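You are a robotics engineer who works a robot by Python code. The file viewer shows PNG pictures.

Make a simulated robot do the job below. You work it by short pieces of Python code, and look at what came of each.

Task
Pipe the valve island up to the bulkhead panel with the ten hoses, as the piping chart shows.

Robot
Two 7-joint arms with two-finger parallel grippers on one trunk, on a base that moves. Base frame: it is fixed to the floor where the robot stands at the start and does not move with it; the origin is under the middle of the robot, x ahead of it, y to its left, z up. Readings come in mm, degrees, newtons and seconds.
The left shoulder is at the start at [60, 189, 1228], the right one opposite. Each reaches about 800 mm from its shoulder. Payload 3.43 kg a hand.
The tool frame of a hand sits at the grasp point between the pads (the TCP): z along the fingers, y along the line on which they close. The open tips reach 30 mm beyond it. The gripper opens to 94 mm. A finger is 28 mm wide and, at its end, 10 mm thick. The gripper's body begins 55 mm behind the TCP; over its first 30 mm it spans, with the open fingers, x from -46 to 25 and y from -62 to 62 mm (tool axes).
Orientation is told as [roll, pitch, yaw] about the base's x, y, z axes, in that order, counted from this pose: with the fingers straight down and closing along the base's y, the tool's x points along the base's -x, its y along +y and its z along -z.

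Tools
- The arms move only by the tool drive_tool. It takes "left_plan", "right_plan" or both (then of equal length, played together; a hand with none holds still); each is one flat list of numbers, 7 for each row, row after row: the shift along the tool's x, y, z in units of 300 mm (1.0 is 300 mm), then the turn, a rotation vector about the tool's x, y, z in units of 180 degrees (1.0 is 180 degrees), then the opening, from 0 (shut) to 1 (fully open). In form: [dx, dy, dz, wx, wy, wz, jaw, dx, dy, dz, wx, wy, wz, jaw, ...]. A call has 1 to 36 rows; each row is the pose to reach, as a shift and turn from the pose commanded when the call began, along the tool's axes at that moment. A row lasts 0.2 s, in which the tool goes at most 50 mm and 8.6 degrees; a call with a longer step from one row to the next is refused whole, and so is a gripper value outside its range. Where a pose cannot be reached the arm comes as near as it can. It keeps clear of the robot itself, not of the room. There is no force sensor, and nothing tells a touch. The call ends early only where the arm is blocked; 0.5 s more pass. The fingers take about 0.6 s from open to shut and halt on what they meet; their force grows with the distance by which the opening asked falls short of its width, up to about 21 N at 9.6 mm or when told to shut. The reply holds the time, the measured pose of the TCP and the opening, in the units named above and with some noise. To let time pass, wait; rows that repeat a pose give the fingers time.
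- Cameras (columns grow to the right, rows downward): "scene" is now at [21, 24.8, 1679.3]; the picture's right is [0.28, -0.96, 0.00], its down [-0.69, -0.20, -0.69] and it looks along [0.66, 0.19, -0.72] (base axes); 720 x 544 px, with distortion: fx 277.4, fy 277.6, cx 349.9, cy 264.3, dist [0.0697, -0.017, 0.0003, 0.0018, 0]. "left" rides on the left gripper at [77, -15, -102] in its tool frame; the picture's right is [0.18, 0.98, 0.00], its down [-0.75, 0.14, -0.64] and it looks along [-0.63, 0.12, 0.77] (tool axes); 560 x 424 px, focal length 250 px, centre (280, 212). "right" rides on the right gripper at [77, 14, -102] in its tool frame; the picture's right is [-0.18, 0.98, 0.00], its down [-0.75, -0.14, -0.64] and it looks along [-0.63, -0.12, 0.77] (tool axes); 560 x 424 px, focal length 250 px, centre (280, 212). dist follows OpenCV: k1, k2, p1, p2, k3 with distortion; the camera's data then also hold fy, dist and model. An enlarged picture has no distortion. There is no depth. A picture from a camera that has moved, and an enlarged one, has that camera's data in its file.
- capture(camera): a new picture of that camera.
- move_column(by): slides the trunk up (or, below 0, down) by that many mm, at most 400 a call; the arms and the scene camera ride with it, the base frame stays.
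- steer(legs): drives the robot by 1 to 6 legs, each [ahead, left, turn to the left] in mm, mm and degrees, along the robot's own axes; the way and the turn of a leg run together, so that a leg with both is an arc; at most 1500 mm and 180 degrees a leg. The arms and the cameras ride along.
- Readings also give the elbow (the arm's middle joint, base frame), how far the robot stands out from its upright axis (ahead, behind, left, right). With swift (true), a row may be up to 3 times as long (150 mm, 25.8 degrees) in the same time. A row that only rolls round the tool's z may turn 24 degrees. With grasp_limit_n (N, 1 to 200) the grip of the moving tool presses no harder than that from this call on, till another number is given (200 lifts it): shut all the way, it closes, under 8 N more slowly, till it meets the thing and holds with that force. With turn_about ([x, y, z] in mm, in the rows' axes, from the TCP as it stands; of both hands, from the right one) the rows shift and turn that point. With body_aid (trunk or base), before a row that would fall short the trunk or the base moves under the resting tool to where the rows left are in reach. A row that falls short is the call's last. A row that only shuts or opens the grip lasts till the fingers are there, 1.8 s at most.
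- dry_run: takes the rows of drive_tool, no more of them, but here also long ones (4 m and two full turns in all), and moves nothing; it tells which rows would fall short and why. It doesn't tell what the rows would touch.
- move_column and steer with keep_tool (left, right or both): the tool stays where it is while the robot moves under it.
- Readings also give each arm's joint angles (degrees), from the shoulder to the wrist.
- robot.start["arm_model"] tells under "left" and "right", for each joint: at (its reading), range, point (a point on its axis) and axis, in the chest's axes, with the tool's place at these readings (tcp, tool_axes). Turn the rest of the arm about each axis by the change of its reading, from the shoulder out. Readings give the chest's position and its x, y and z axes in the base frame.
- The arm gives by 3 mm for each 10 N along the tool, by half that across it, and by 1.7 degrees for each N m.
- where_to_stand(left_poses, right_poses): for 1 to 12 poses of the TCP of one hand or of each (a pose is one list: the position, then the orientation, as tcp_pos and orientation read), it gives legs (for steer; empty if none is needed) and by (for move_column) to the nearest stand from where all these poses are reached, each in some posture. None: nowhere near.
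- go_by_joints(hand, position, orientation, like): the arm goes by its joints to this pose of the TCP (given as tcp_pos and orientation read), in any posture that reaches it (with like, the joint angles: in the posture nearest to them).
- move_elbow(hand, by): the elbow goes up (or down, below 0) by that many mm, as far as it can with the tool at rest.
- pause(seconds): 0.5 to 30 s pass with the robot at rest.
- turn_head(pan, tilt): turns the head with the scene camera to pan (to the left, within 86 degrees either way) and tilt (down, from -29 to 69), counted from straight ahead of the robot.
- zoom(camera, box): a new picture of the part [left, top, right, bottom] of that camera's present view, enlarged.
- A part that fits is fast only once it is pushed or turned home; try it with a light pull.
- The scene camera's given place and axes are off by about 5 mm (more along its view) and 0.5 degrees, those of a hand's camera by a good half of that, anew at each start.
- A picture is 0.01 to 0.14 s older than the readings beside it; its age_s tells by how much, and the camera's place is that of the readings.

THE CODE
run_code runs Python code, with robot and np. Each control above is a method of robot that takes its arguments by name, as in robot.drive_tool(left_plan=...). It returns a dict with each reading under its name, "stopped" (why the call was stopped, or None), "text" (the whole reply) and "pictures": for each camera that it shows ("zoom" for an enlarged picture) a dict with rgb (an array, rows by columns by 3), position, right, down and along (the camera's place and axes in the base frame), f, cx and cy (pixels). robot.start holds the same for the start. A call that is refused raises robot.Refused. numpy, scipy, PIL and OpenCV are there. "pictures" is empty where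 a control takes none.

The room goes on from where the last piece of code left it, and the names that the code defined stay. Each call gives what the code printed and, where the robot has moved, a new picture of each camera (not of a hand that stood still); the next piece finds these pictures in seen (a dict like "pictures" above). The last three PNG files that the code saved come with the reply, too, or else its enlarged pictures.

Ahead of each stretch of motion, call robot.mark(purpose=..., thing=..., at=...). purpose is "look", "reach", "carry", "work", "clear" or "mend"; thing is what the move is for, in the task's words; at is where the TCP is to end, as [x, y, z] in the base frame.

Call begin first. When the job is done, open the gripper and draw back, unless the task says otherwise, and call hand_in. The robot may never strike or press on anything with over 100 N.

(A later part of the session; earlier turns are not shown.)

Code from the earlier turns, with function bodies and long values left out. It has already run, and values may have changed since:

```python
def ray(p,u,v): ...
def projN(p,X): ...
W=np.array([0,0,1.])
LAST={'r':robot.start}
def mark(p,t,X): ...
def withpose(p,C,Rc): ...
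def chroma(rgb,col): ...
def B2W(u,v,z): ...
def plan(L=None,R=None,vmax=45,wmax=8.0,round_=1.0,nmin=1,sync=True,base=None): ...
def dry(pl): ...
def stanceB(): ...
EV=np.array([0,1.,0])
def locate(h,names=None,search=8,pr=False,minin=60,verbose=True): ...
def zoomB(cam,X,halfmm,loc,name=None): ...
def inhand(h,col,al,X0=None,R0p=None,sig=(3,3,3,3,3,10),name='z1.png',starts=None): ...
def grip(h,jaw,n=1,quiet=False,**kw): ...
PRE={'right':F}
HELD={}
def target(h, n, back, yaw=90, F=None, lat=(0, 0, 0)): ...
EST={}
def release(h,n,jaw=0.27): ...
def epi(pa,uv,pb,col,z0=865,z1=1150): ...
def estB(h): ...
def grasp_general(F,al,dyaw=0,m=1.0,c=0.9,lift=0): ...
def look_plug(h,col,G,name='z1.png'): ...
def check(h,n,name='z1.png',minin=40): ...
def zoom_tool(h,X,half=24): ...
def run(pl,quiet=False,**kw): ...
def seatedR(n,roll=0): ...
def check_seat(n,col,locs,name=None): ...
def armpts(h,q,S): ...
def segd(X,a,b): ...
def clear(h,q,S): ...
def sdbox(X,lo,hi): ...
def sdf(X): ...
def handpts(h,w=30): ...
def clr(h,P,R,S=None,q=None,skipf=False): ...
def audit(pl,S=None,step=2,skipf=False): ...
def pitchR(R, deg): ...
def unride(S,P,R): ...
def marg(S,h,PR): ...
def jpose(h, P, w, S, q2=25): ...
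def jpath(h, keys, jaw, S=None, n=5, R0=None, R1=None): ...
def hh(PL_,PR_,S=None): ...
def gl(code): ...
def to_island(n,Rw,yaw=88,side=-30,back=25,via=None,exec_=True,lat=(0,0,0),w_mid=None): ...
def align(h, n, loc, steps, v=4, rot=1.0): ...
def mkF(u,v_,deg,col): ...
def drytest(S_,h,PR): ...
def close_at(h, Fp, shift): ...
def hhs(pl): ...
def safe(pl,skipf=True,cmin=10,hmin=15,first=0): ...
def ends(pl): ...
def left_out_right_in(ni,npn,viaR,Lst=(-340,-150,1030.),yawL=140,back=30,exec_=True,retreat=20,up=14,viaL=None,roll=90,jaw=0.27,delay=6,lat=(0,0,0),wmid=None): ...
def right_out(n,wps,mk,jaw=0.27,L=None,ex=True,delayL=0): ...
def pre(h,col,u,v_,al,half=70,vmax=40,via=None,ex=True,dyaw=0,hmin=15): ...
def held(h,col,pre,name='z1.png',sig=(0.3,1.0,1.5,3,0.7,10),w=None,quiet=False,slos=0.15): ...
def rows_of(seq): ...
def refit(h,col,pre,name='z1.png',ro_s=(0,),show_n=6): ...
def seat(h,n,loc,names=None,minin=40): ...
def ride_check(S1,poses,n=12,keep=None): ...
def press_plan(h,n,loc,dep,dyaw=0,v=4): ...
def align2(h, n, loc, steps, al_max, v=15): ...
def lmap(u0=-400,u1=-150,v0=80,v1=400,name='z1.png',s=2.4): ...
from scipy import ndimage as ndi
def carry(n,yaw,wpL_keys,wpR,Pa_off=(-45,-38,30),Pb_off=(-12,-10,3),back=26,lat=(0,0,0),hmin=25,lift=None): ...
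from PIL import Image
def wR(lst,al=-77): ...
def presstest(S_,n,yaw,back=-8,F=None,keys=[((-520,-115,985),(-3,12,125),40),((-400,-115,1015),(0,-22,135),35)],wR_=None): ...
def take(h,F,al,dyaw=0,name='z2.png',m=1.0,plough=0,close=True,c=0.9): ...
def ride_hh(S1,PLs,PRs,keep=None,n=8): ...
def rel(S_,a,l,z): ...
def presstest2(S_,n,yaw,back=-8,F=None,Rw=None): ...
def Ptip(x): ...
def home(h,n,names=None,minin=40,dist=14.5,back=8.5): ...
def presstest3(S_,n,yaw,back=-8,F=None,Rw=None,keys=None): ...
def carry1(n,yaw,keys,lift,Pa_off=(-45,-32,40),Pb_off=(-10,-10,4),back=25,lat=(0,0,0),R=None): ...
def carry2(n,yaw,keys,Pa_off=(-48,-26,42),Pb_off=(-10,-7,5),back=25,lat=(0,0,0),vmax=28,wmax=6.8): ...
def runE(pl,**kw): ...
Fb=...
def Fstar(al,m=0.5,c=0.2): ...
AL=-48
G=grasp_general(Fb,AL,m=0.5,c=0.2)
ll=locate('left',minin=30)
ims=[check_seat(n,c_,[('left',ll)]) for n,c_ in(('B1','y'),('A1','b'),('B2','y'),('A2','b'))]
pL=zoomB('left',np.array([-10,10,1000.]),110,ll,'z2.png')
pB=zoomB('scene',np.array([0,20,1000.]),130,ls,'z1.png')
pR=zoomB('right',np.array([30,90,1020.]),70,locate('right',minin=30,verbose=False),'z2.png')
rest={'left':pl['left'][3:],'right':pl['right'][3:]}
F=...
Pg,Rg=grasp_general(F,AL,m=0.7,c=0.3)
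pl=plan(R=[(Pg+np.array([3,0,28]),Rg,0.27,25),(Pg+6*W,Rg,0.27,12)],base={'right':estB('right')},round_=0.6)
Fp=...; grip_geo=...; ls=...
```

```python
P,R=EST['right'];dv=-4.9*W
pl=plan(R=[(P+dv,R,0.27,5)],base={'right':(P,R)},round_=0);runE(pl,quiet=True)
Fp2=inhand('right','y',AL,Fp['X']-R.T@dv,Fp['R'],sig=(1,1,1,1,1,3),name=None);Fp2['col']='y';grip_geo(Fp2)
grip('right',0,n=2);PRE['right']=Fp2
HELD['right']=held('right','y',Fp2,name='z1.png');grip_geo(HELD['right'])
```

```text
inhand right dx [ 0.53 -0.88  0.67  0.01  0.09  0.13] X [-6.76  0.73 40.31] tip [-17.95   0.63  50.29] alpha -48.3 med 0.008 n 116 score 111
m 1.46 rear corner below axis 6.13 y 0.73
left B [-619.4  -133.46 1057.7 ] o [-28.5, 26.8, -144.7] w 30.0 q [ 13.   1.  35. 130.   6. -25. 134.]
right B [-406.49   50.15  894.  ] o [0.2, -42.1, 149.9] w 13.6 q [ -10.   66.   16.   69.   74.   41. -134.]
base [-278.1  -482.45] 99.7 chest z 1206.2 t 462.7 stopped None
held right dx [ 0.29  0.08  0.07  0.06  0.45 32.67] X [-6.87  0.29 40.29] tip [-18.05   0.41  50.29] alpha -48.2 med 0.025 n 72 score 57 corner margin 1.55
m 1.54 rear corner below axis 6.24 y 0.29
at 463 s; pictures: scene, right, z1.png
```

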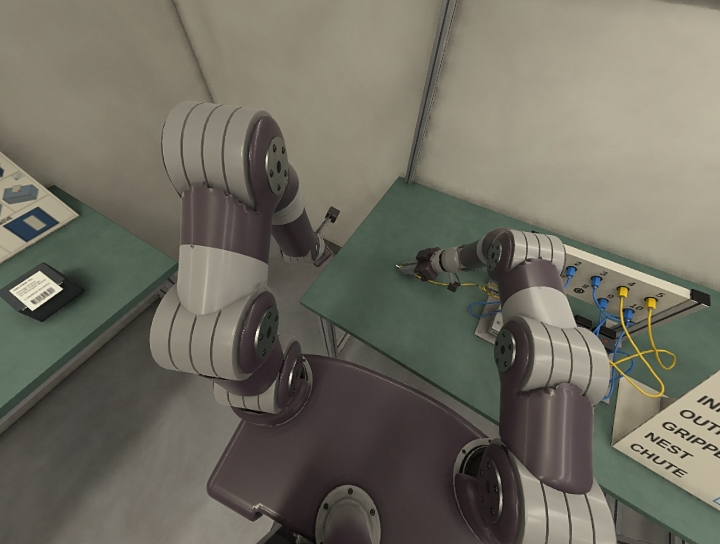

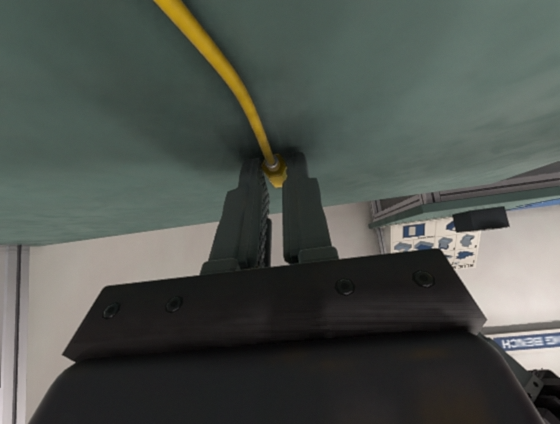

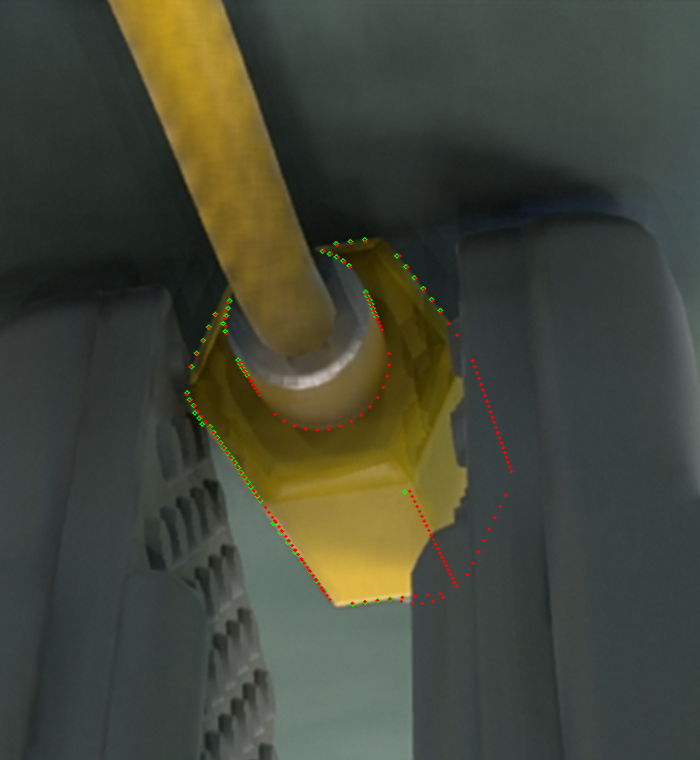

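```python
Pr0,Rr0=estB('right')
mark('carry','yellow hose to bulkhead port 8',B2W(*target('right','P8',25,yaw=85)[0]))
pl=plan(R=[(Pr0+np.array([1,0,12]),Rr0,0,12),(Pr0+np.array([18,-2,50]),Rr0,0,20)],base={'right':(Pr0,Rr0)},round_=0.5)
if safe(pl):
    runE(pl);HELD['right']=held('right','y',PRE['right'],name='z1.png');grip_geo(HELD['right'])
Pr0,Rr0=estB('right');q0=np.array(LAST['r']['right_joint angles']);S=stanceB()
Pc,Rc8=target('right','P8',86,yaw=85,lat=(-5,0,68));qc=marg(S,'right',(Pc,Rc8))[1];print(Pc,qc,marg(S,'right',target('right','P8',0,yaw=85)))
for keys in ([((-300,40,1075),(48,34,-98),45),((-170,25,1140),(14,22,-45),28),((-60,18,1125),(0,-6,-8),16)],[((-300,40,1075),(48,34,-98),45),((-190,25,1135),(8,16,-45),28),((-90,18,1130),(-2,-12,-12),16)]):
    wp=jpath('right',[(Pr0,q0[4:],q0[1])]+keys+[(Pc,qc[4:],qc[1])],0,R0=Rr0,R1=Rc8,n=5)
    pl=plan(R=wp,base={'right':(Pr0,Rr0)},vmax=28,wmax=6.5);ok=safe(pl)
    if ok: break
for a in pl['right']: print((a[0]+a[1]@HELD['right']['X']).round(),(a[1]@HELD['right']['R'][:,2]).round(2),'cam',(a[0]+a[1]@np.array([77,14,-102.])).round(),marg(S,'right',a[:2])[1].round())
```

```text
hand-hand 228 224 221 219 218 min 218 | right margin 13 clear 30 table at 0 OK
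dry 4 rows: every row is in reach
left B [-619.51 -133.29 1057.8 ] o [-28.5, 26.8, -144.7] w 30.0 q [ 13.   1.  35. 130.   6. -24. 134.]
right B [-388.5    46.02  942.2 ] o [0.2, -42.1, 149.9] w 13.6 q [  -9.   56.   17.   76.   72.   43. -133.]
base [-278.1  -482.45] 99.7 chest z 1206.2 t 464.4 stopped None
  err right [-0.67 -1.75 -4.08] [-0.15 -0.11  0.41]
held right dx [ 0.25  0.03  0.08  0.33  0.35 31.26] X [-6.84  0.25 40.34] tip [-17.98   0.34  50.39] alpha -47.9 med 0.023 n 68 score 56 corner margin 1.62
m 1.61 rear corner below axis 6.29 y 0.25
[  -7.15   22.83 1087.07] [ 25.62   8.    29.24 118.5  -21.36 -18.86   5.4 ] (np.float64(47.0), array([ 22.74,  29.  ,  28.74,  97.87, -15.51, -18.36,   2.  ]))
hand-hand 218 219 222 229 236 239 247 259 273 289 305 312 315 318 322 326 330 335 341 354 369 min 218 | right margin 13 clear 66 panel at 0 OK
dry 20 rows: every row is in reach
[-420.   47.  921.] [-1.   -0.02  0.  ] cam [-262.   36.  970.] [  -9.   68.   -7.   90.   73.   42. -135.]
[-403.   46.  942.] [-1.    0.02 -0.05] cam [-249.   30.  999.] [  -8.   65.  -11.   95.   69.   40. -128.]
[-386.   46.  963.] [-0.99  0.07 -0.1 ] cam [-236.   23. 1028.] [  -7.   59.   -9.   97.   64.   39. -121.]
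[-370.   46.  985.] [-0.98  0.12 -0.14] cam [-223.   16. 1057.] [  -7.   53.   -6.   99.   59.   38. -115.]
[-353.   46. 1006.] [-0.97  0.17 -0.18] cam [-211.    8. 1084.] [  -6.   47.   -4.  101.   55.   36. -108.]
[-336.   46. 1028.] [-0.95  0.23 -0.21] cam [-200.   -0. 1110.] [  -5.   41.   -1.  102.   51.   35. -102.]
[-315.   46. 1045.] [-0.92  0.3  -0.25] cam [-187.  -11. 1132.] [ -4.  38.  -4. 106.  46.  33. -95.]
[-291.   46. 1056.] [-0.87  0.39 -0.29] cam [-173.  -23. 1150.] [ -3.  32.   1. 106.  40.  31. -86.]
[-266.   46. 1067.] [-0.82  0.48 -0.33] cam [-160.  -35. 1165.] [ -2.  29.   0. 109.  35.  29. -77.]
[-241.   45. 1078.] [-0.75  0.56 -0.35] cam [-147.  -47. 1178.] [ -1.  23.   5. 109.  28.  27. -67.]
[-217.   45. 1089.] [-0.68  0.65 -0.35] cam [-136.  -59. 1189.] [  1.  20.   5. 112.  23.  25. -58.]
[-192.   45. 1099.] [-0.6   0.72 -0.35] cam [-125.  -70. 1198.] [  2.  17.   5. 114.  17.  23. -50.]
[-170.   45. 1104.] [-0.51  0.79 -0.33] cam [-116.  -79. 1200.] [  4.  14.   7. 116.  13.  20. -42.]
[-150.   46. 1103.] [-0.43  0.85 -0.3 ] cam [-108.  -86. 1194.] [  5.  11.  11. 116.  10.  16. -36.]
[-130.   46. 1101.] [-0.34  0.9  -0.26] cam [-101.  -92. 1187.] [  7.  11.  10. 120.   8.  12. -30.]
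[-110.   47. 1100.] [-0.25  0.94 -0.22] cam [ -94.  -97. 1180.] [  9.   8.  14. 119.   6.   8. -24.]
[ -90.   47. 1099.] [-0.16  0.97 -0.17] cam [ -87. -101. 1172.] [ 11.   8.  14. 122.   5.   3. -19.]
[ -71.   48. 1097.] [-0.07  0.99 -0.13] cam [ -80. -104. 1164.] [ 14.   8.  14. 124.  -4.  -2.  -6.]
[ -50.   49. 1090.] [-0.02  1.   -0.09] cam [ -66. -104. 1151.] [ 17.   5.  22. 121.  -8.  -6.  -2.]
[ -27.   52. 1076.] [-0.    1.   -0.05] cam [ -46. -104. 1131.] [ 21.   8.  23. 122. -14. -13.   2.]
[  -5.   55. 1062.] [ 0.  1. -0.] cam [ -24. -103. 1110.] [ 26.   8.  29. 118. -21. -19.   5.]
at 464 s; pictures: scene, right, z1.png
```

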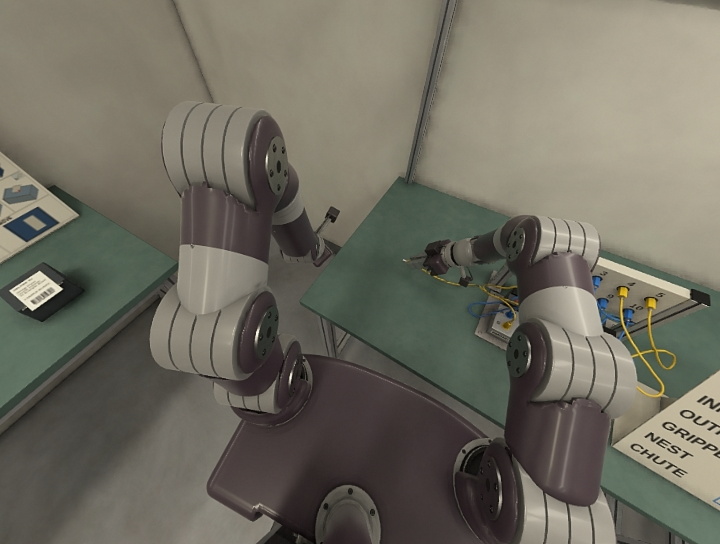

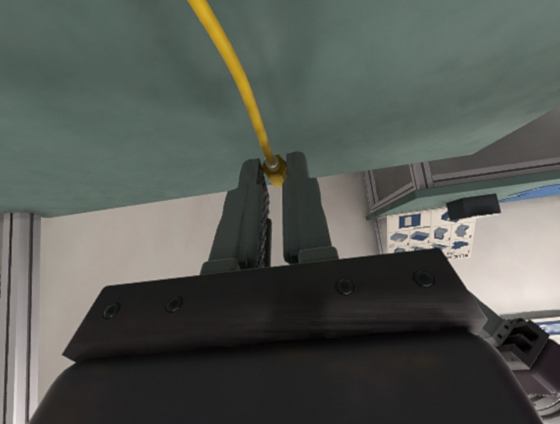

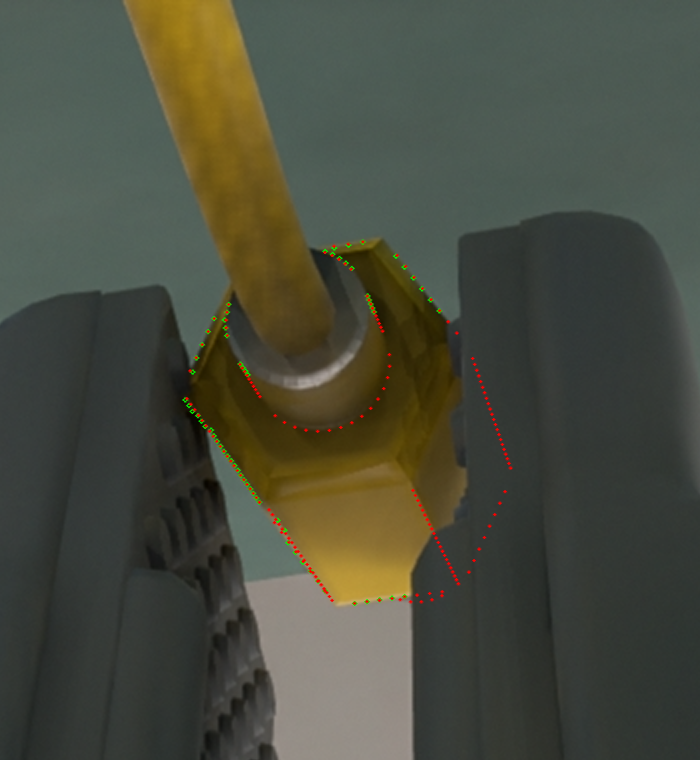

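```python
s=pl['right'];k=8;X0_=HELD['right']['X'].copy()
r=runE({'right':s[:k+1]});H_=held('right','y',PRE['right'],name='z2.png');grip_geo(H_)
if 'right' in EST and LAST['r']['right_width']>11.5 and H_['med']<0.06 and np.linalg.norm(H_['X']-X0_)<1.5 and 'every row' in dry({'right':s[k:]})['text']:
    r=runE({'right':s[k:]});l=check('right','P8',minin=30);grip_geo(HELD['right'])
    ls=locate('scene',minin=30,verbose=False)
    if ls['C'] is None: ls=dict(C=ls['Cg'],R=ls['Rg'],view=ls['view'])
    pB=zoomB('scene',np.array([-40,10,1020.]),150,ls,'z3.png')
```

```text
left B [-619.32 -132.83 1057.6 ] o [-28.4, 26.7, -144.6] w 30.0 q [ 13.   1.  35. 130.   6. -24. 134.]
right B [-248.82   33.69 1099.7 ] o [-1.6, -22.8, 119.3] w 13.6 q [ -2.  24.   9. 105.  34.  29. -77.]
base [-278.1  -482.45] 99.7 chest z 1206.2 t 466.6 stopped None
  err right [-1.36 -0.25 -1.57] [-0.03 -0.3   0.35]
held right dx [  0.24   0.12   0.09  -0.01   0.36 -28.28] X [-6.91  0.24 40.27] tip [-18.1    0.33  50.26] alpha -48.3 med 0.022 n 65 score 56 corner margin 1.55
m 1.55 rear corner below axis 6.25 y 0.24
dry 12 rows: every row is in reach
left B [-618.87 -133.37 1057.9 ] o [-28.6, 27.0, -144.6] w 30.0 q [ 13.   5.  29. 133.   6. -25. 134.]
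right B [  -7.51   24.34 1085.3 ] o [-7.0, -41.9, 63.4] w 13.6 q [  26.  -18.   68.   93.  119.    8. -136.]
base [-278.1  -482.45] 99.7 chest z 1201.1 t 470.4 stopped None
  err right [-0.36  1.51 -1.77] [ 0.01 -0.2   0.46]
held right dx [  0.32  -0.03   0.05  -0.04   0.55 -29.12] X [-6.78  0.32 40.36] tip [-17.98   0.47  50.34] alpha -48.3 med 0.019 n 69 score 58 corner margin 1.51
right ['P1', 'P6', 'P2', 'P7', 'P8', 'P9', 'P5', 'P10'] rms 0.006 TCP [  -6.28   22.22 1088.18] | -reading [ 1.23 -2.12  2.88] [-0.04  0.05 -0.27] | -camgiven [ 2.42 -0.51  2.47] [-0.21 -0.24 -0.01]
port P8 tip lateral [-4.35  0.   69.12] depth -71.65 tilt [ 0.32 -0.    0.43]
m 1.50 rear corner below axis 6.09 y 0.32
at 470 s; pictures: scene, right, z2.png, z1.png, z3.png
```

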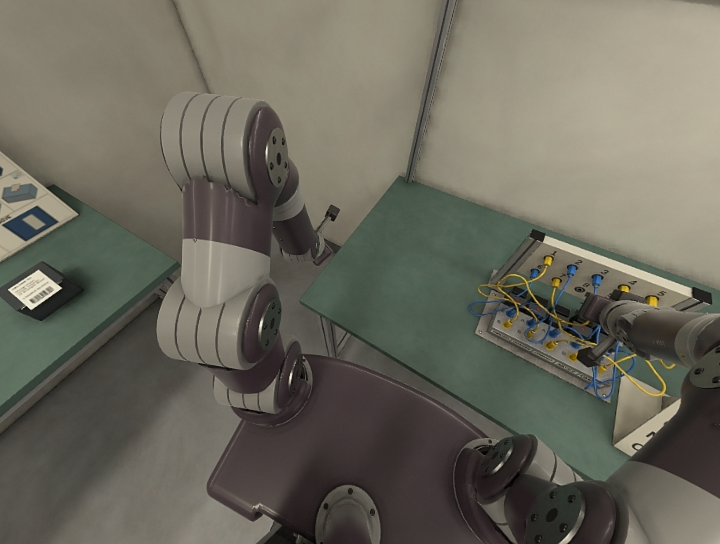

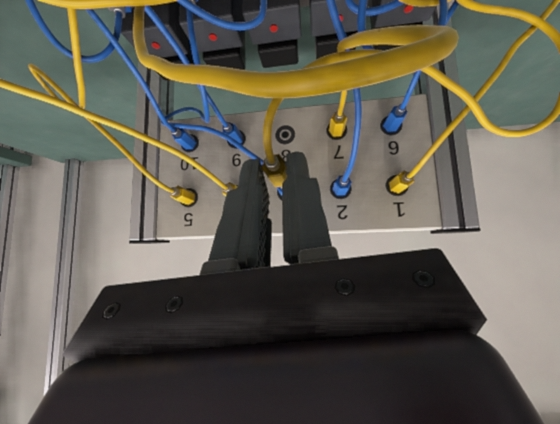

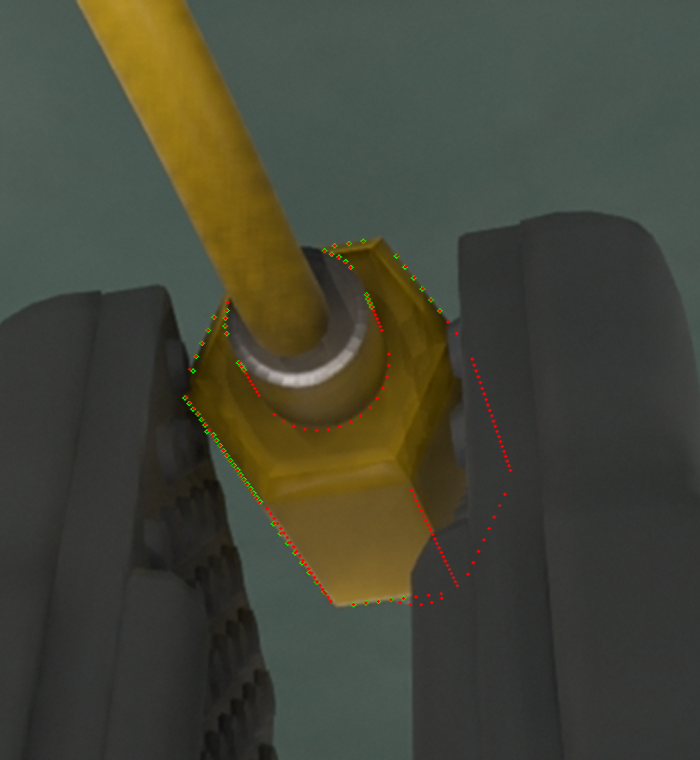

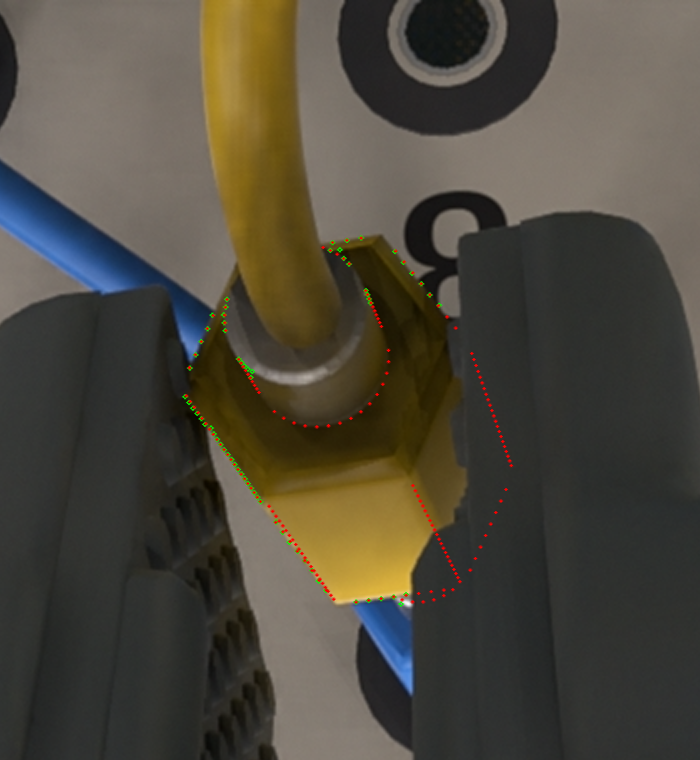

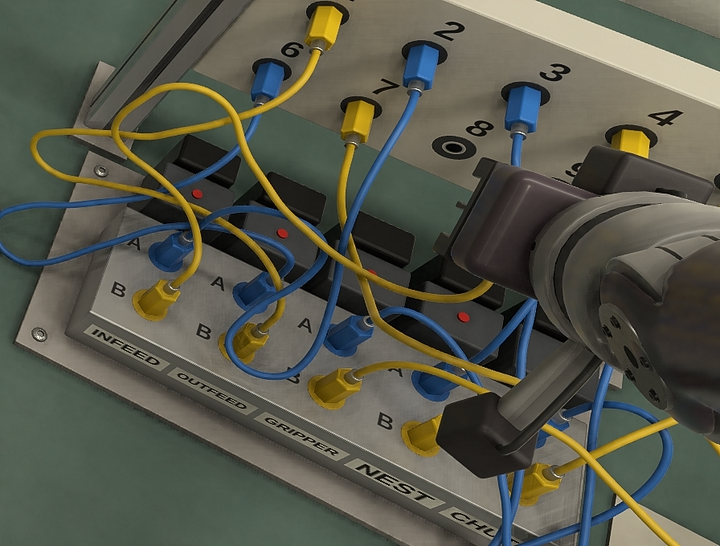

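```python
v_=robot.capture(camera='right')['pictures']['right'];pRf=withpose(v_,l['C'],l['R'])
def epi2(pa,uv,pb,col,t0=15,t1=260):
    o,d=ray(pa,*uv);ts=np.arange(t0,t1,0.5);X=o+ts[:,None]*d/np.linalg.norm(d)
    x,y,zz=projN(pb,X);h,w=pb['rgb'].shape[:2];ok=(x>0)&(x<w-1)&(y>0)&(y<h-1)&(zz>0)
    m=np.zeros(len(ts),bool);m[ok]=chroma(pb['rgb'][y[ok].round().astype(int),x[ok].round().astype(int)].astype(float),col)>0.2
    lab,n=ndi.label(m);return [tuple(int(a) for a in X[lab==i].mean(0))+(int(ts[lab==i].mean()),) for i in range(1,n+1)]
print('cam',l['C'])
for uv in [(140,35),(160,66),(220,78),(280,85),(340,75),(400,62),(448,42),(400,36),(345,45),(343,100),(272,110),(470,100)]:
    print(uv,epi2(pRf,uv,pB,'y'))
Image.fromarray(v_['rgb']).resize((1120,848),Image.LANCZOS).save('z1.png')
zoomB('scene',np.array([-10,-50,1060.]),80,ls,'z2.png');
print(LAST['r']['text'][:700])
```

```text
cam [ -24.37 -101.97 1107.63]
(140, 35) []
(160, 66) []
(220, 78) [(-15, -78, 1089, 30), (-6, -55, 1071, 61)]
(280, 85) [(-22, -83, 1094, 23), (-19, -64, 1081, 46), (-12, 1, 1035, 126)]
(340, 75) [(-27, -82, 1094, 23), (-28, -69, 1084, 40), (-29, -64, 1080, 46), (-37, -9, 1042, 113), (-47, 59, 992, 200)]
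(400, 62) [(-31, -82, 1093, 25), (-38, -65, 1080, 47), (-40, -58, 1075, 56), (-41, -57, 1074, 58), (-50, -34, 1057, 88), (-53, -27, 1052, 97), (-76, 33, 1007, 177)]
(448, 42) [(-35, -81, 1091, 28), (-44, -66, 1079, 50), (-50, -57, 1071, 62), (-55, -47, 1063, 77), (-85, 4, 1022, 149)]
(400, 36) [(-33, -79, 1088, 30), (-34, -76, 1085, 35), (-39, -62, 1073, 54), (-45, -49, 1062, 72), (-51, -34, 1049, 92), (-75, 27, 996, 177)]
(345, 45) [(-27, -83, 1091, 25), (-28, -78, 1087, 31), (-32, -55, 1068, 61), (-40, -9, 1028, 123), (-41, 0, 1021, 134), (-44, 13, 1009, 153), (-44, 15, 1008, 155), (-46, 29, 995, 174)]
(343, 100) [(-26, -85, 1097, 19), (-29, -69, 1088, 38), (-36, -22, 1059, 93), (-52, 87, 994, 222)]
(272, 110) [(-21, -85, 1098, 18), (-19, -68, 1087, 39), (-12, -22, 1061, 92), (-8, -1, 1048, 117)]
(470, 100) [(-33, -87, 1099, 19), (-42, -72, 1091, 37), (-67, -33, 1070, 89), (-73, -23, 1064, 102), (-75, -20, 1063, 105), (-77, -18, 1062, 109), (-108, 32, 1034, 175), (-114, 41, 1029, 186), (-129, 64, 1017, 216), (-147, 94, 1001, 255)]
clock: 470.4
left_tcp_pos: [106.2, 388.6, 1056.4]
left_orientation: [-28.6, 27.0, -144.6]
left_width: 30.0
left_joint angles: [12.8, 4.8, 28.6, 133.4, 6.4, -25.2, 134.2]
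left_elbow: [82.3, 166.0, 1473.1]
right_tcp_pos: [710.2, 204.7, 1083.8]
right_orientation: [-7.0, -41.9, 63.4]
right_width: 13.6
right_joint angles: [26.4, -18.0, 67.7, 92.6, 119.4, 8.4, -135.5]
right_elbow: [482.7, -37.2, 1428.9]
right joints allow a turn about the tool's z of: [350.0, -30.0]
trunk travel left (down, up): [-776.0, 214.0]
robot x, y, heading: [215.2, -86.9, 68.3]
stands out: [483.0, 254.0, 319.0, 393.0]
chest position: [215.6, -85.6, 1201.1]
chest axes: [[0.3658, 0.9307, -0.0009], [-0.9307, 0.3658, 0.0001],
at 470 s; pictures: z1.png, z2.png
```

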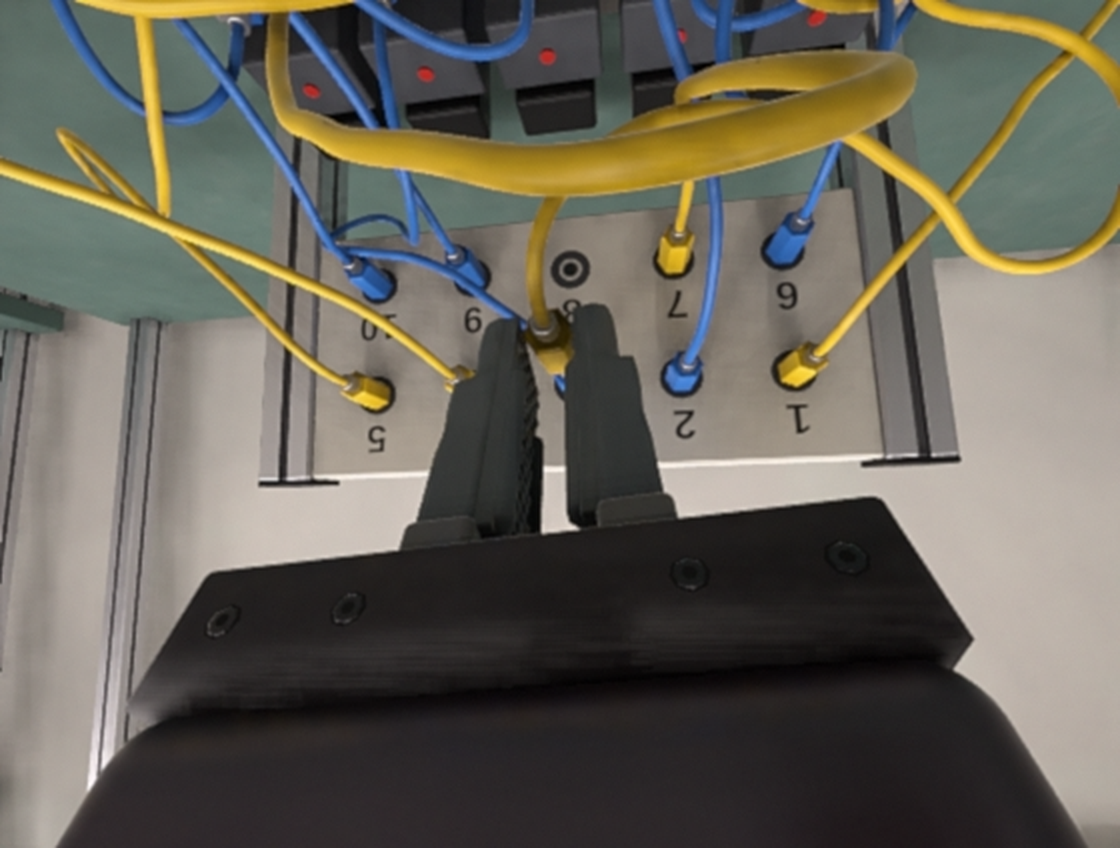

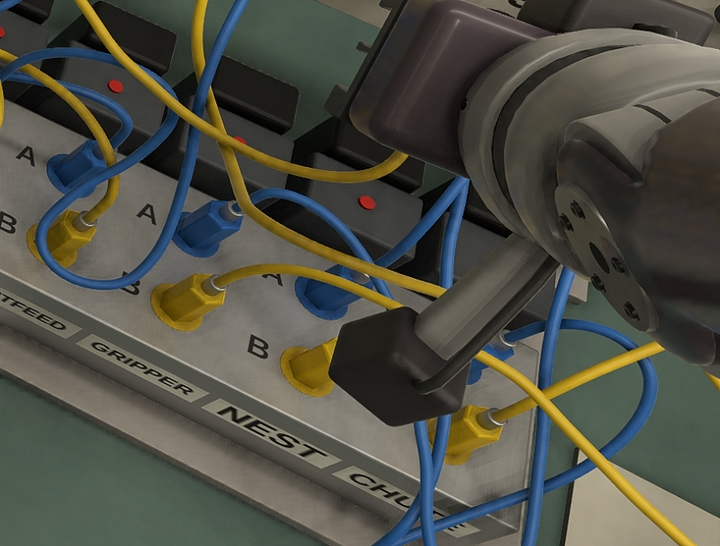

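```python
F=HELD['right'];S=stanceB()
def P8pose(face,pitch,yaw):
    _,R=target('right','P8',0,yaw=yaw);R=pitchR(R,-pitch);return np.array(face,float)-R@F['X'],R
for yawf in(90,93,96):
    ks=[P8pose((-4,72,1037),12,88),P8pose((-3,92,1016),12,yawf),P8pose((-1,108,1001),5,yawf),P8pose((0,116,993.8),0,yawf)]
    pl=plan(R=[(P,R,0,v) for (P,R),v in zip(ks,(16,16,12,8))],base={'right':(l['P'],l['Rt'])},wmax=3,round_=0.6)
    ok=safe(pl,cmin=5)
    Ph,Rh=target('right','P8',-7,yaw=yawf);pl2={'right':pl['right']+[(ks[-1][0]*(1-t)+Ph*t,Rh,0) for t in(.25,.5,.75,1)]}
    ok2='every row' in dry(pl2)['text'];print(yawf,ok,ok2)
    if ok and ok2: break
for a in pl['right']: print((a[0]+a[1]@F['X']).round(),(a[1]@F['R'][:,2]).round(2),'cam',(a[0]+a[1]@np.array([77,14,-102.])).round(),marg(S,'right',a[:2])[1].round())
```

```text
hand-hand 368 370 373 375 376 383 390 391 398 404 407 409 min 368 | right margin 26 clear 58 panel at 10 OK
dry 11 rows: every row is in reach
dry 15 rows: every row is in reach
90 True True
[  -4.   54. 1063.] [-0.01  1.    0.01] cam [ -23. -103. 1111.] [ 26.   8.  27. 120. -23. -18.   6.]
[  -4.   58. 1057.] [-0.    1.   -0.04] cam [ -22.  -97. 1113.] [ 25.  11.  24. 119. -27. -14.  11.]
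[  -4.   62. 1052.] [-0.    1.   -0.09] cam [ -22.  -90. 1114.] [ 25.  14.  21. 118. -35. -11.  20.]
[  -4.   66. 1046.] [-0.    0.99 -0.13] cam [ -22.  -83. 1116.] [ 25.  14.  23. 113. -56.  -7.  41.]
[  -4.   70. 1040.] [-0.    0.98 -0.18] cam [ -21.  -76. 1118.] [ 25.  14.  26. 108.  80.   6. -94.]
[  -4.   76. 1033.] [-0.    0.98 -0.21] cam [ -20.  -68. 1115.] [ 25.  20.  19. 110.  68.   6. -82.]
[  -3.   86. 1023.] [ 0.    0.98 -0.21] cam [ -19.  -58. 1105.] [ 25.  23.  18. 108.  72.   7. -85.]
[  -3.   94. 1014.] [-0.    0.98 -0.19] cam [ -18.  -50. 1093.] [ 25.  17.  34.  96.  67.   8. -80.]
[  -2.  101. 1008.] [ 0.    0.99 -0.14] cam [ -17.  -48. 1080.] [ 25.  23.  25. 103. -66.  -9.  53.]
[  -1.  107. 1002.] [-0.   1.  -0.1] cam [ -16.  -45. 1068.] [ 25.  26.  23. 105. -44. -13.  31.]
[ -1. 112. 998.] [-0.    1.   -0.05] cam [ -16.  -43. 1056.] [ 26.  26.  26. 104. -35. -17.  22.]
[ -0. 116. 994.] [-0.  1.  0.] cam [ -15.  -41. 1044.] [ 26.  26.  29. 103. -30. -21.  17.]
at 470 s; pictures: scene
```

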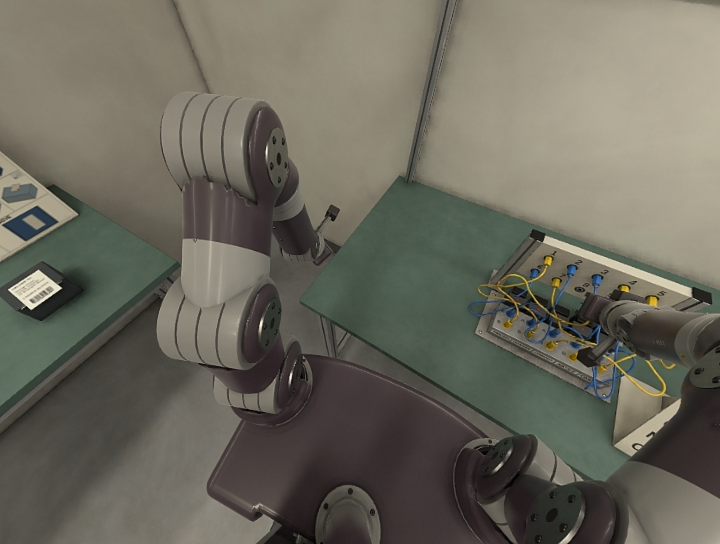

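```python
mark('carry','yellow hose to bulkhead port 8',B2W(*pl['right'][-1][0]))
r=runE(pl);l=check('right','P8',minin=30);grip_geo(HELD['right'])
ls=locate('scene',minin=30,verbose=False)
if ls['C'] is None: ls=dict(C=ls['Cg'],R=ls['Rg'],view=ls['view'])
pB=zoomB('scene',np.array([-20,30,1020.]),110,ls,'z3.png')
```

```text
left B [-618.75 -133.77 1058.6 ] o [-28.5, 26.7, -144.6] w 30.0 q [ 13.   5.  28. 134.   6. -25. 134.]
right B [  -1.52   85.16 1015.5 ] o [-0.1, -41.8, 58.0] w 13.6 q [  26.   16.   47.   91.  143.   18. -156.]
base [-278.1  -482.45] 99.7 chest z 1200.9 t 473.1 stopped None
  err right [-1.54  1.08 -3.93] [ 0.1  -0.08 -0.12]
held right dx [ 0.22 -0.13  0.01  0.01  0.35 31.97] X [-6.68  0.22 40.41] tip [-17.87   0.32  50.4 ] alpha -48.3 med 0.028 n 68 score 55 corner margin 1.47
right ['P1', 'P6', 'P2', 'P7', 'P9', 'P5', 'P10'] rms 0.006 TCP [  -0.04   83.84 1018.88] | -reading [ 1.49 -1.33  3.38] [-0.06  0.06 -0.16] | -camgiven [ 3.4  -1.71  2.8 ] [-0.13 -0.18 -0.12]
port P8 tip lateral [ 0.34  0.   -0.63] depth -10.22 tilt [-0.01  0.   -0.48]
m 1.47 rear corner below axis 6.00 y 0.22
at 473 s; pictures: scene, right, z1.png, z3.png
```

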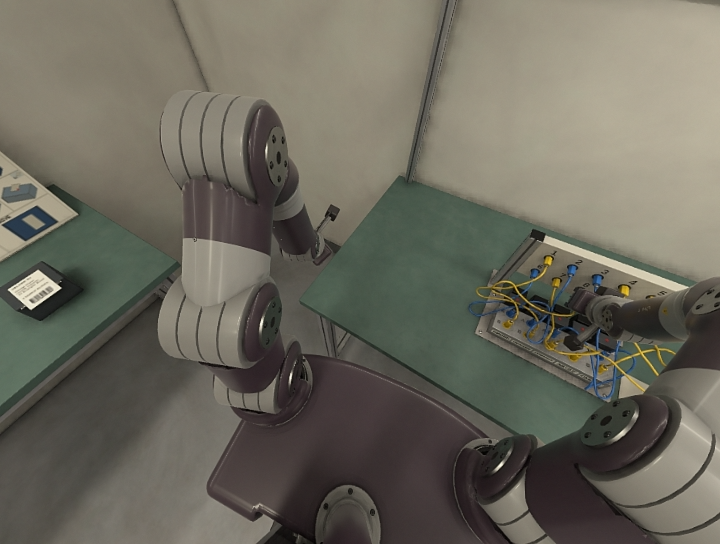

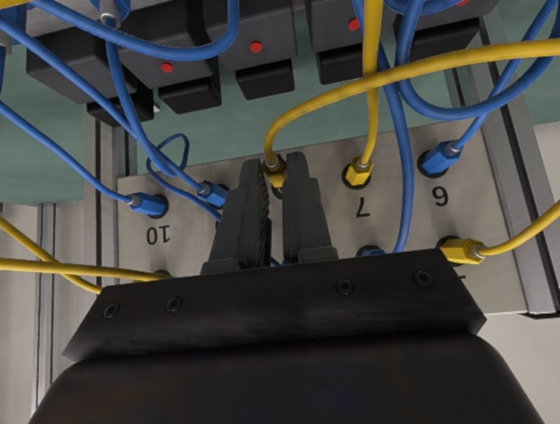

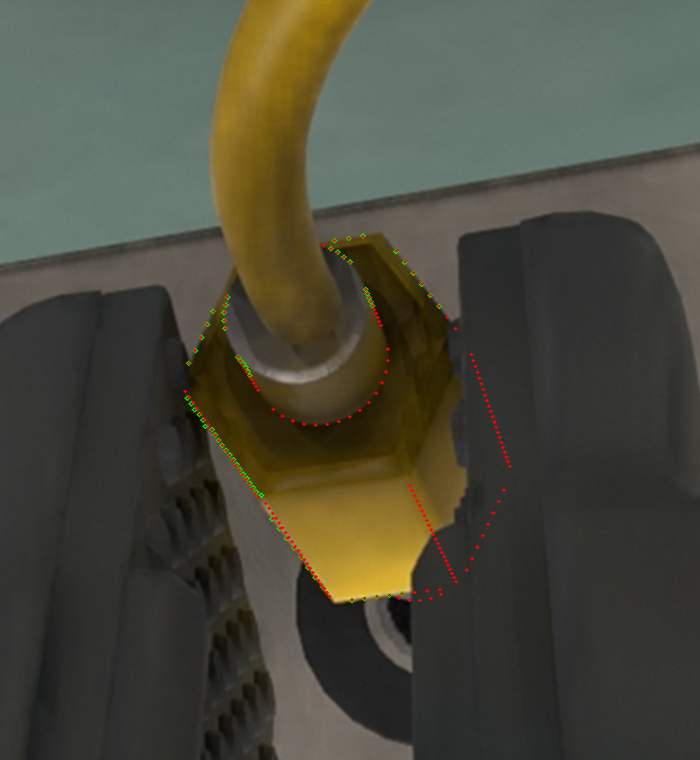

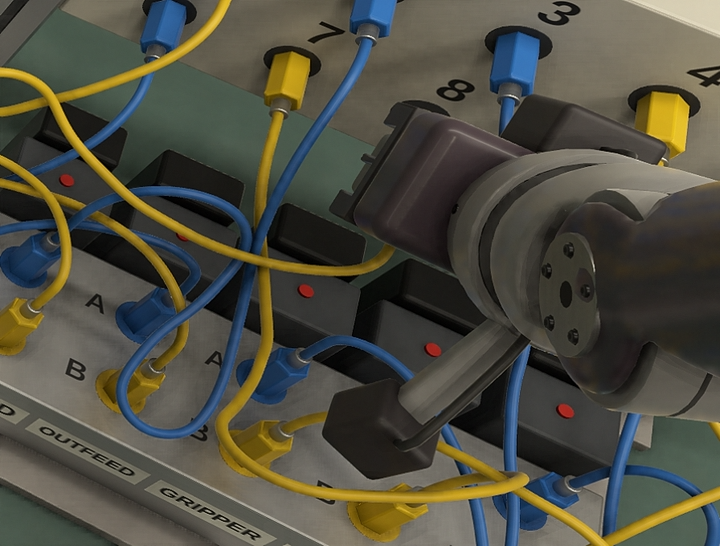

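```python
pl=align('right','P8',l,[(-3.5,0),(-1.5,0),(7,0)],v=3.5,rot=0.5)
if 'every row' in dry(pl)['text']:
    mark('work','hose plug into port 8',B2W(*(l['P']+25*EV)));runE(pl,quiet=True)
    l=check('right','P8',minin=30);grip_geo(HELD['right']);print('commanded-actual',EST['right'][0]-l['P'],LAST['r']['right_width'],LAST['r']['right_joint angles'])
    pB=zoomB('scene',np.array([0,110,1040.]),50,ls,'z3.png');zoomB('right',np.array([5,95,1045.]),40,l,'z2.png');
```

```text
dry 5 rows: every row is in reach
held right dx [ 0.16 -0.08  0.03 -0.14  0.2  30.92] X [-6.73  0.16 40.39] tip [-17.95   0.21  50.34] alpha -48.4 med 0.018 n 74 score 57 corner margin 1.46
right ['P1', 'P6', 'P2', 'P7', 'P8', 'P9', 'P5', 'P10'] rms 0.006 TCP [  -0.43   99.05 1019.58] | -reading [ 1.1  -1.1   3.38] [ 0.09  0.01 -0.38] | -camgiven [ 2.75 -2.28  2.66] [-0.08 -0.24 -0.16]
port P8 tip lateral [0.08 0.   0.05] depth 4.95 tilt [-0.01  0.   -0.68]
m 1.46 rear corner below axis 6.00 y 0.16
commanded-actual [ 0.25  2.   -0.08] 13.6 [25.5, 16.0, 49.5, 84.5, 136.4, 14.5, -148.7]
at 475 s; pictures: scene, right, z1.png, z3.png, z2.png
```

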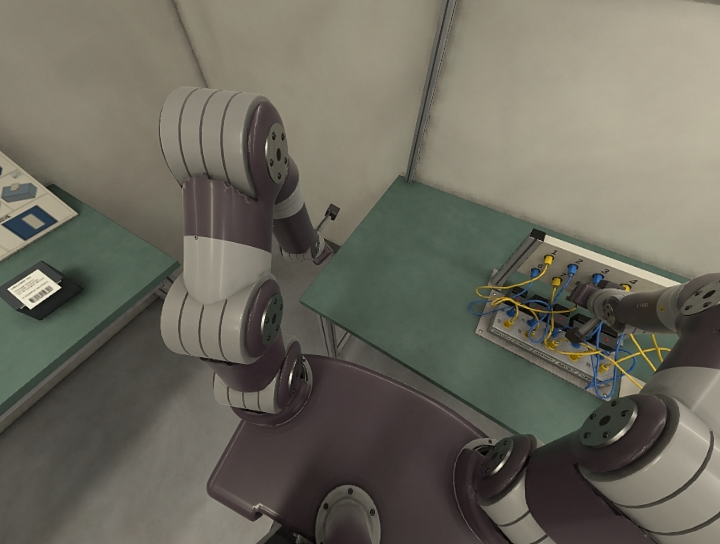

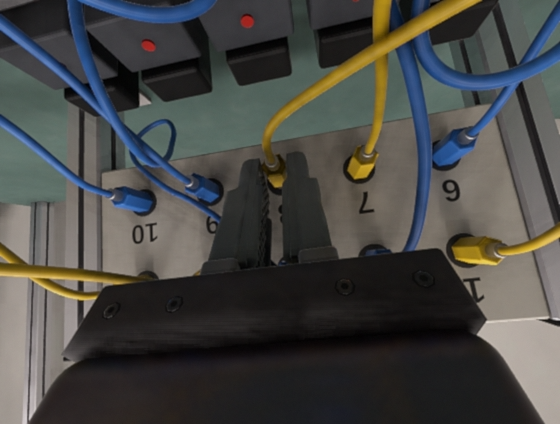

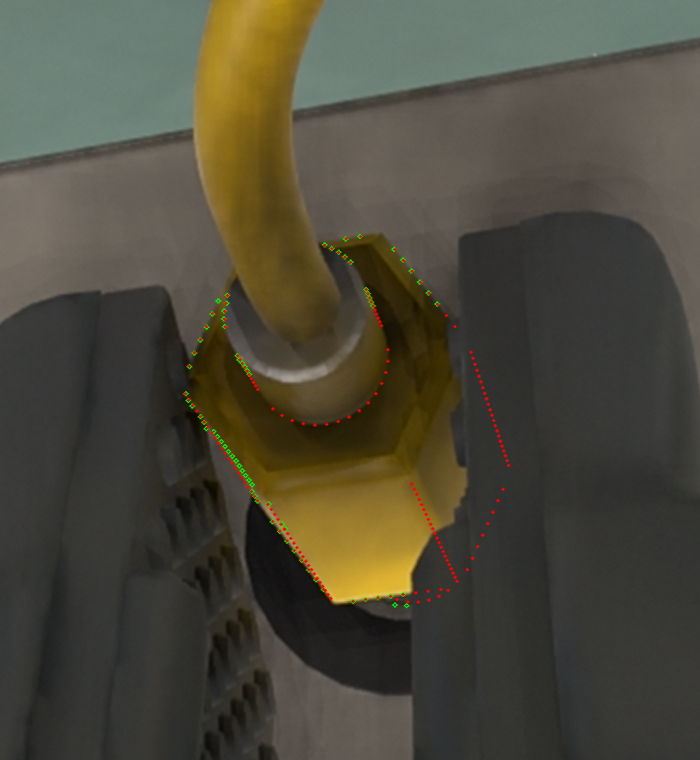

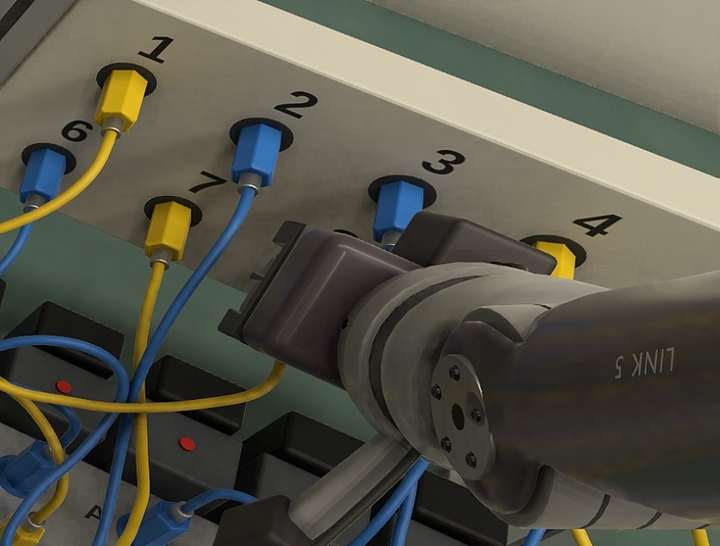

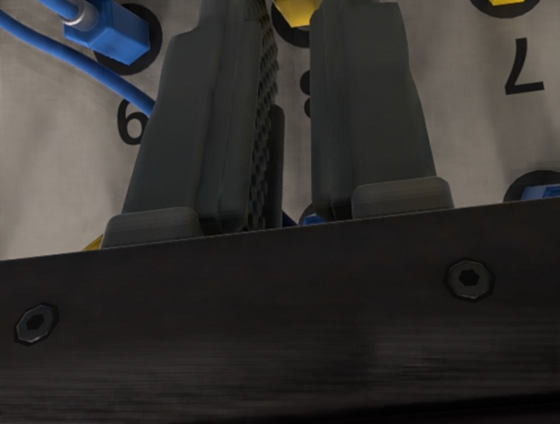

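```python
P,R=EST['right']
if 'every row' in dry(plan(R=[(P+14.5*EV,R,0,4)],base={'right':(P,R)},round_=0))['text']:
    l,ok=home('right','P8',minin=30,back=8.9);print(ok);grip_geo(HELD['right'])
```

```text
dry 4 rows: every row is in reach
held right dx [  0.14  -0.06   0.02  -0.14   0.11 -29.59] X [-6.73  0.14 40.37] tip [-17.95   0.17  50.33] alpha -48.4 med 0.017 n 75 score 65 corner margin 1.45
right ['P1', 'P6', 'P2', 'P7', 'P9', 'P5', 'P10'] rms 0.006 TCP [  -0.2   109.26 1019.52] | -reading [ 2.27 -1.45  2.02] [ 0.04 -0.   -0.3 ] | -camgiven [ 1.7 -2.2  3.3] [-0.04 -0.14 -0.  ]
port P8 tip lateral [ 0.19  0.   -0.04] depth 15.12 tilt [-0.06  0.   -0.69]
port P8 tip lateral [ 0.19  0.   -0.04] depth 15.12 tilt [-0.06  0.   -0.69]
commanded-actual [ 0.02  6.29 -0.01]
held right dx [ 0.15 -0.04  0.03 -0.22  0.18 30.38] X [-6.76  0.15 40.35] tip [-17.99   0.2   50.3 ] alpha -48.5 med 0.012 n 75 score 66 corner margin 1.44
right ['P1', 'P6', 'P2', 'P7', 'P9', 'P5', 'P10'] rms 0.006 TCP [  -0.11  108.95 1019.1 ] | -reading [ 2.07 -1.47  2.  ] [-0.06 -0.03 -0.59] | -camgiven [ 2.49 -2.41  2.71] [-0.29 -0.19 -0.26]
port P8 tip lateral [0.1  0.   0.07] depth 15.10 tilt [ 0.62  0.   -0.38]
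port P8 tip lateral [0.1  0.   0.07] depth 15.10 tilt [ 0.62  0.   -0.38]
left B [-618.65 -133.35 1056.4 ] o [-28.5, 26.7, -144.5] w 30.0 q [ 13.   7.  25. 136.   6. -26. 134.]
right B [  -2.18  110.42 1017.1 ] o [0.2, -42.2, 58.5] w 13.6 q [  26.   17.   49.   83.  135.   15. -147.]
base [-278.04 -482.18] 99.8 chest z 1198.4 t 477.1 stopped None
commanded-actual [-0.07 -2.3   0.41] moved [ 0.09 -0.31 -0.42]
True
m 1.44 rear corner below axis 6.01 y 0.15
at 477 s; pictures: scene, right, z1.png
```

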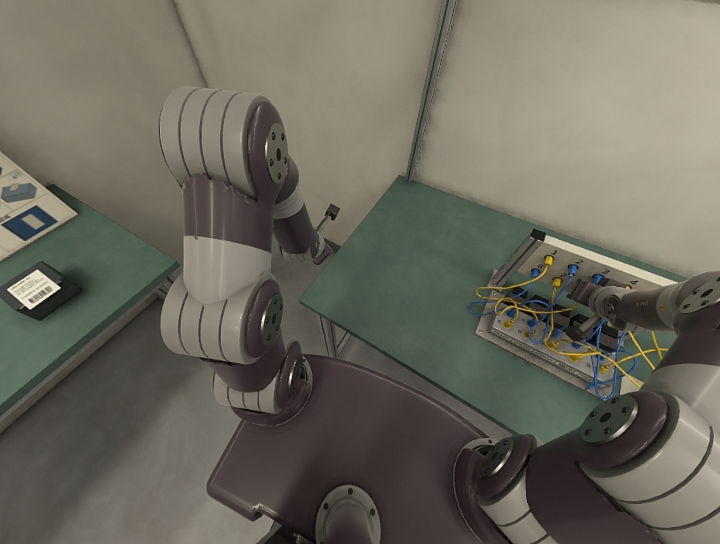

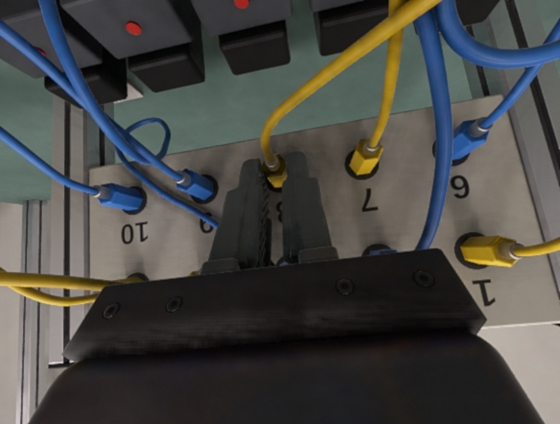

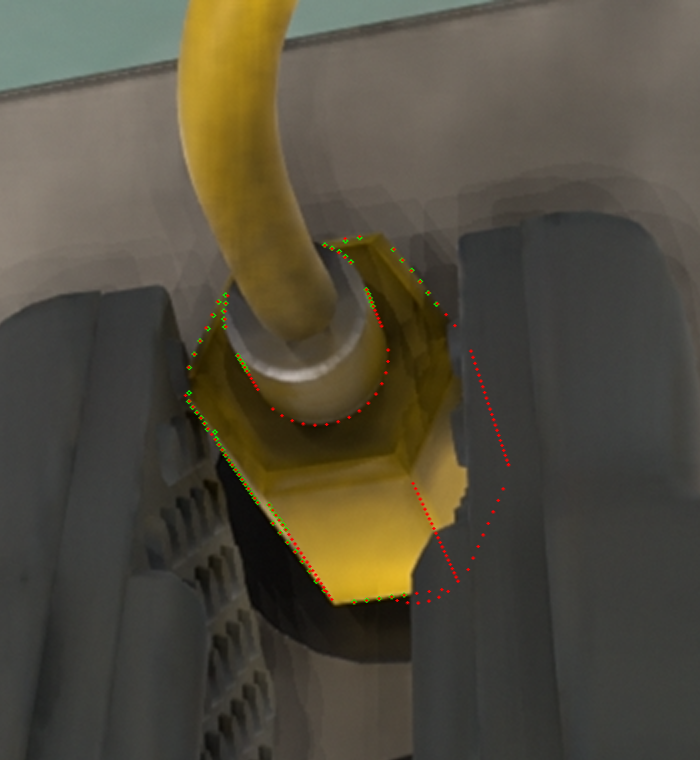

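```python
ls=locate('scene',minin=30,verbose=False)
if ls['C'] is None: ls=dict(C=ls['Cg'],R=ls['Rg'],view=ls['view'])
pB=zoomB('scene',np.array([0,0,1040.]),130,ls,'z1.png')
P0,R0c=EST['right'];P0=P0+3*EV;cf=np.array([-14,0,30.]);T0=l['P']+l['Rt']@cf;dP=P0-l['P'];print(T0)
def tp(dv,dz,pitch,du=0):
    R=pitchR(R0c,-pitch);return T0+dP+np.array([du,dv,dz])-R@cf,R
ks=[tp(-22,19,3),tp(-47,45,14),tp(-72,100,22),tp(-85,150,26)]
pl=plan(R=[(P,R,0.24,v) for (P,R),v in zip(ks,(12,16,26,30))],base={'right':(P0,R0c)},wmax=3.2,round_=0.6);pl['right']=[(P,R,0.24) for P,R,j in pl['right']]
ok=safe(pl,cmin=3)
for a in pl['right']: print((a[0]+a[1]@cf).round(),'cam',(a[0]+a[1]@np.array([77,14,-102.])).round())
```

```text
[   0.16  139.46 1006.24]
hand-hand 410 408 404 400 396 389 388 381 375 371 365 361 min 361 | right margin 12 clear 33 panel at 0 OK
dry 11 rows: every row is in reach
[   0.  140. 1006.] cam [ -15.  -16. 1044.]
[   0.  132. 1014.] cam [ -15.  -23. 1055.]
[   0.  124. 1021.] cam [ -16.  -30. 1065.]
[   0.  116. 1028.] cam [ -16.  -37. 1077.]
[   0.  109. 1035.] cam [ -16.  -41. 1091.]
[   0.  103. 1042.] cam [ -16.  -44. 1106.]
[   0.   96. 1049.] cam [ -16.  -47. 1121.]
[   0.   88. 1064.] cam [ -16.  -52. 1143.]
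[   0.   78. 1084.] cam [ -16.  -57. 1170.]
[   0.   69. 1105.] cam [ -16.  -61. 1198.]
[   0.   62. 1130.] cam [ -16.  -65. 1228.]
[   0.   55. 1157.] cam [ -16.  -68. 1259.]
at 477 s; pictures: scene, z1.png
```

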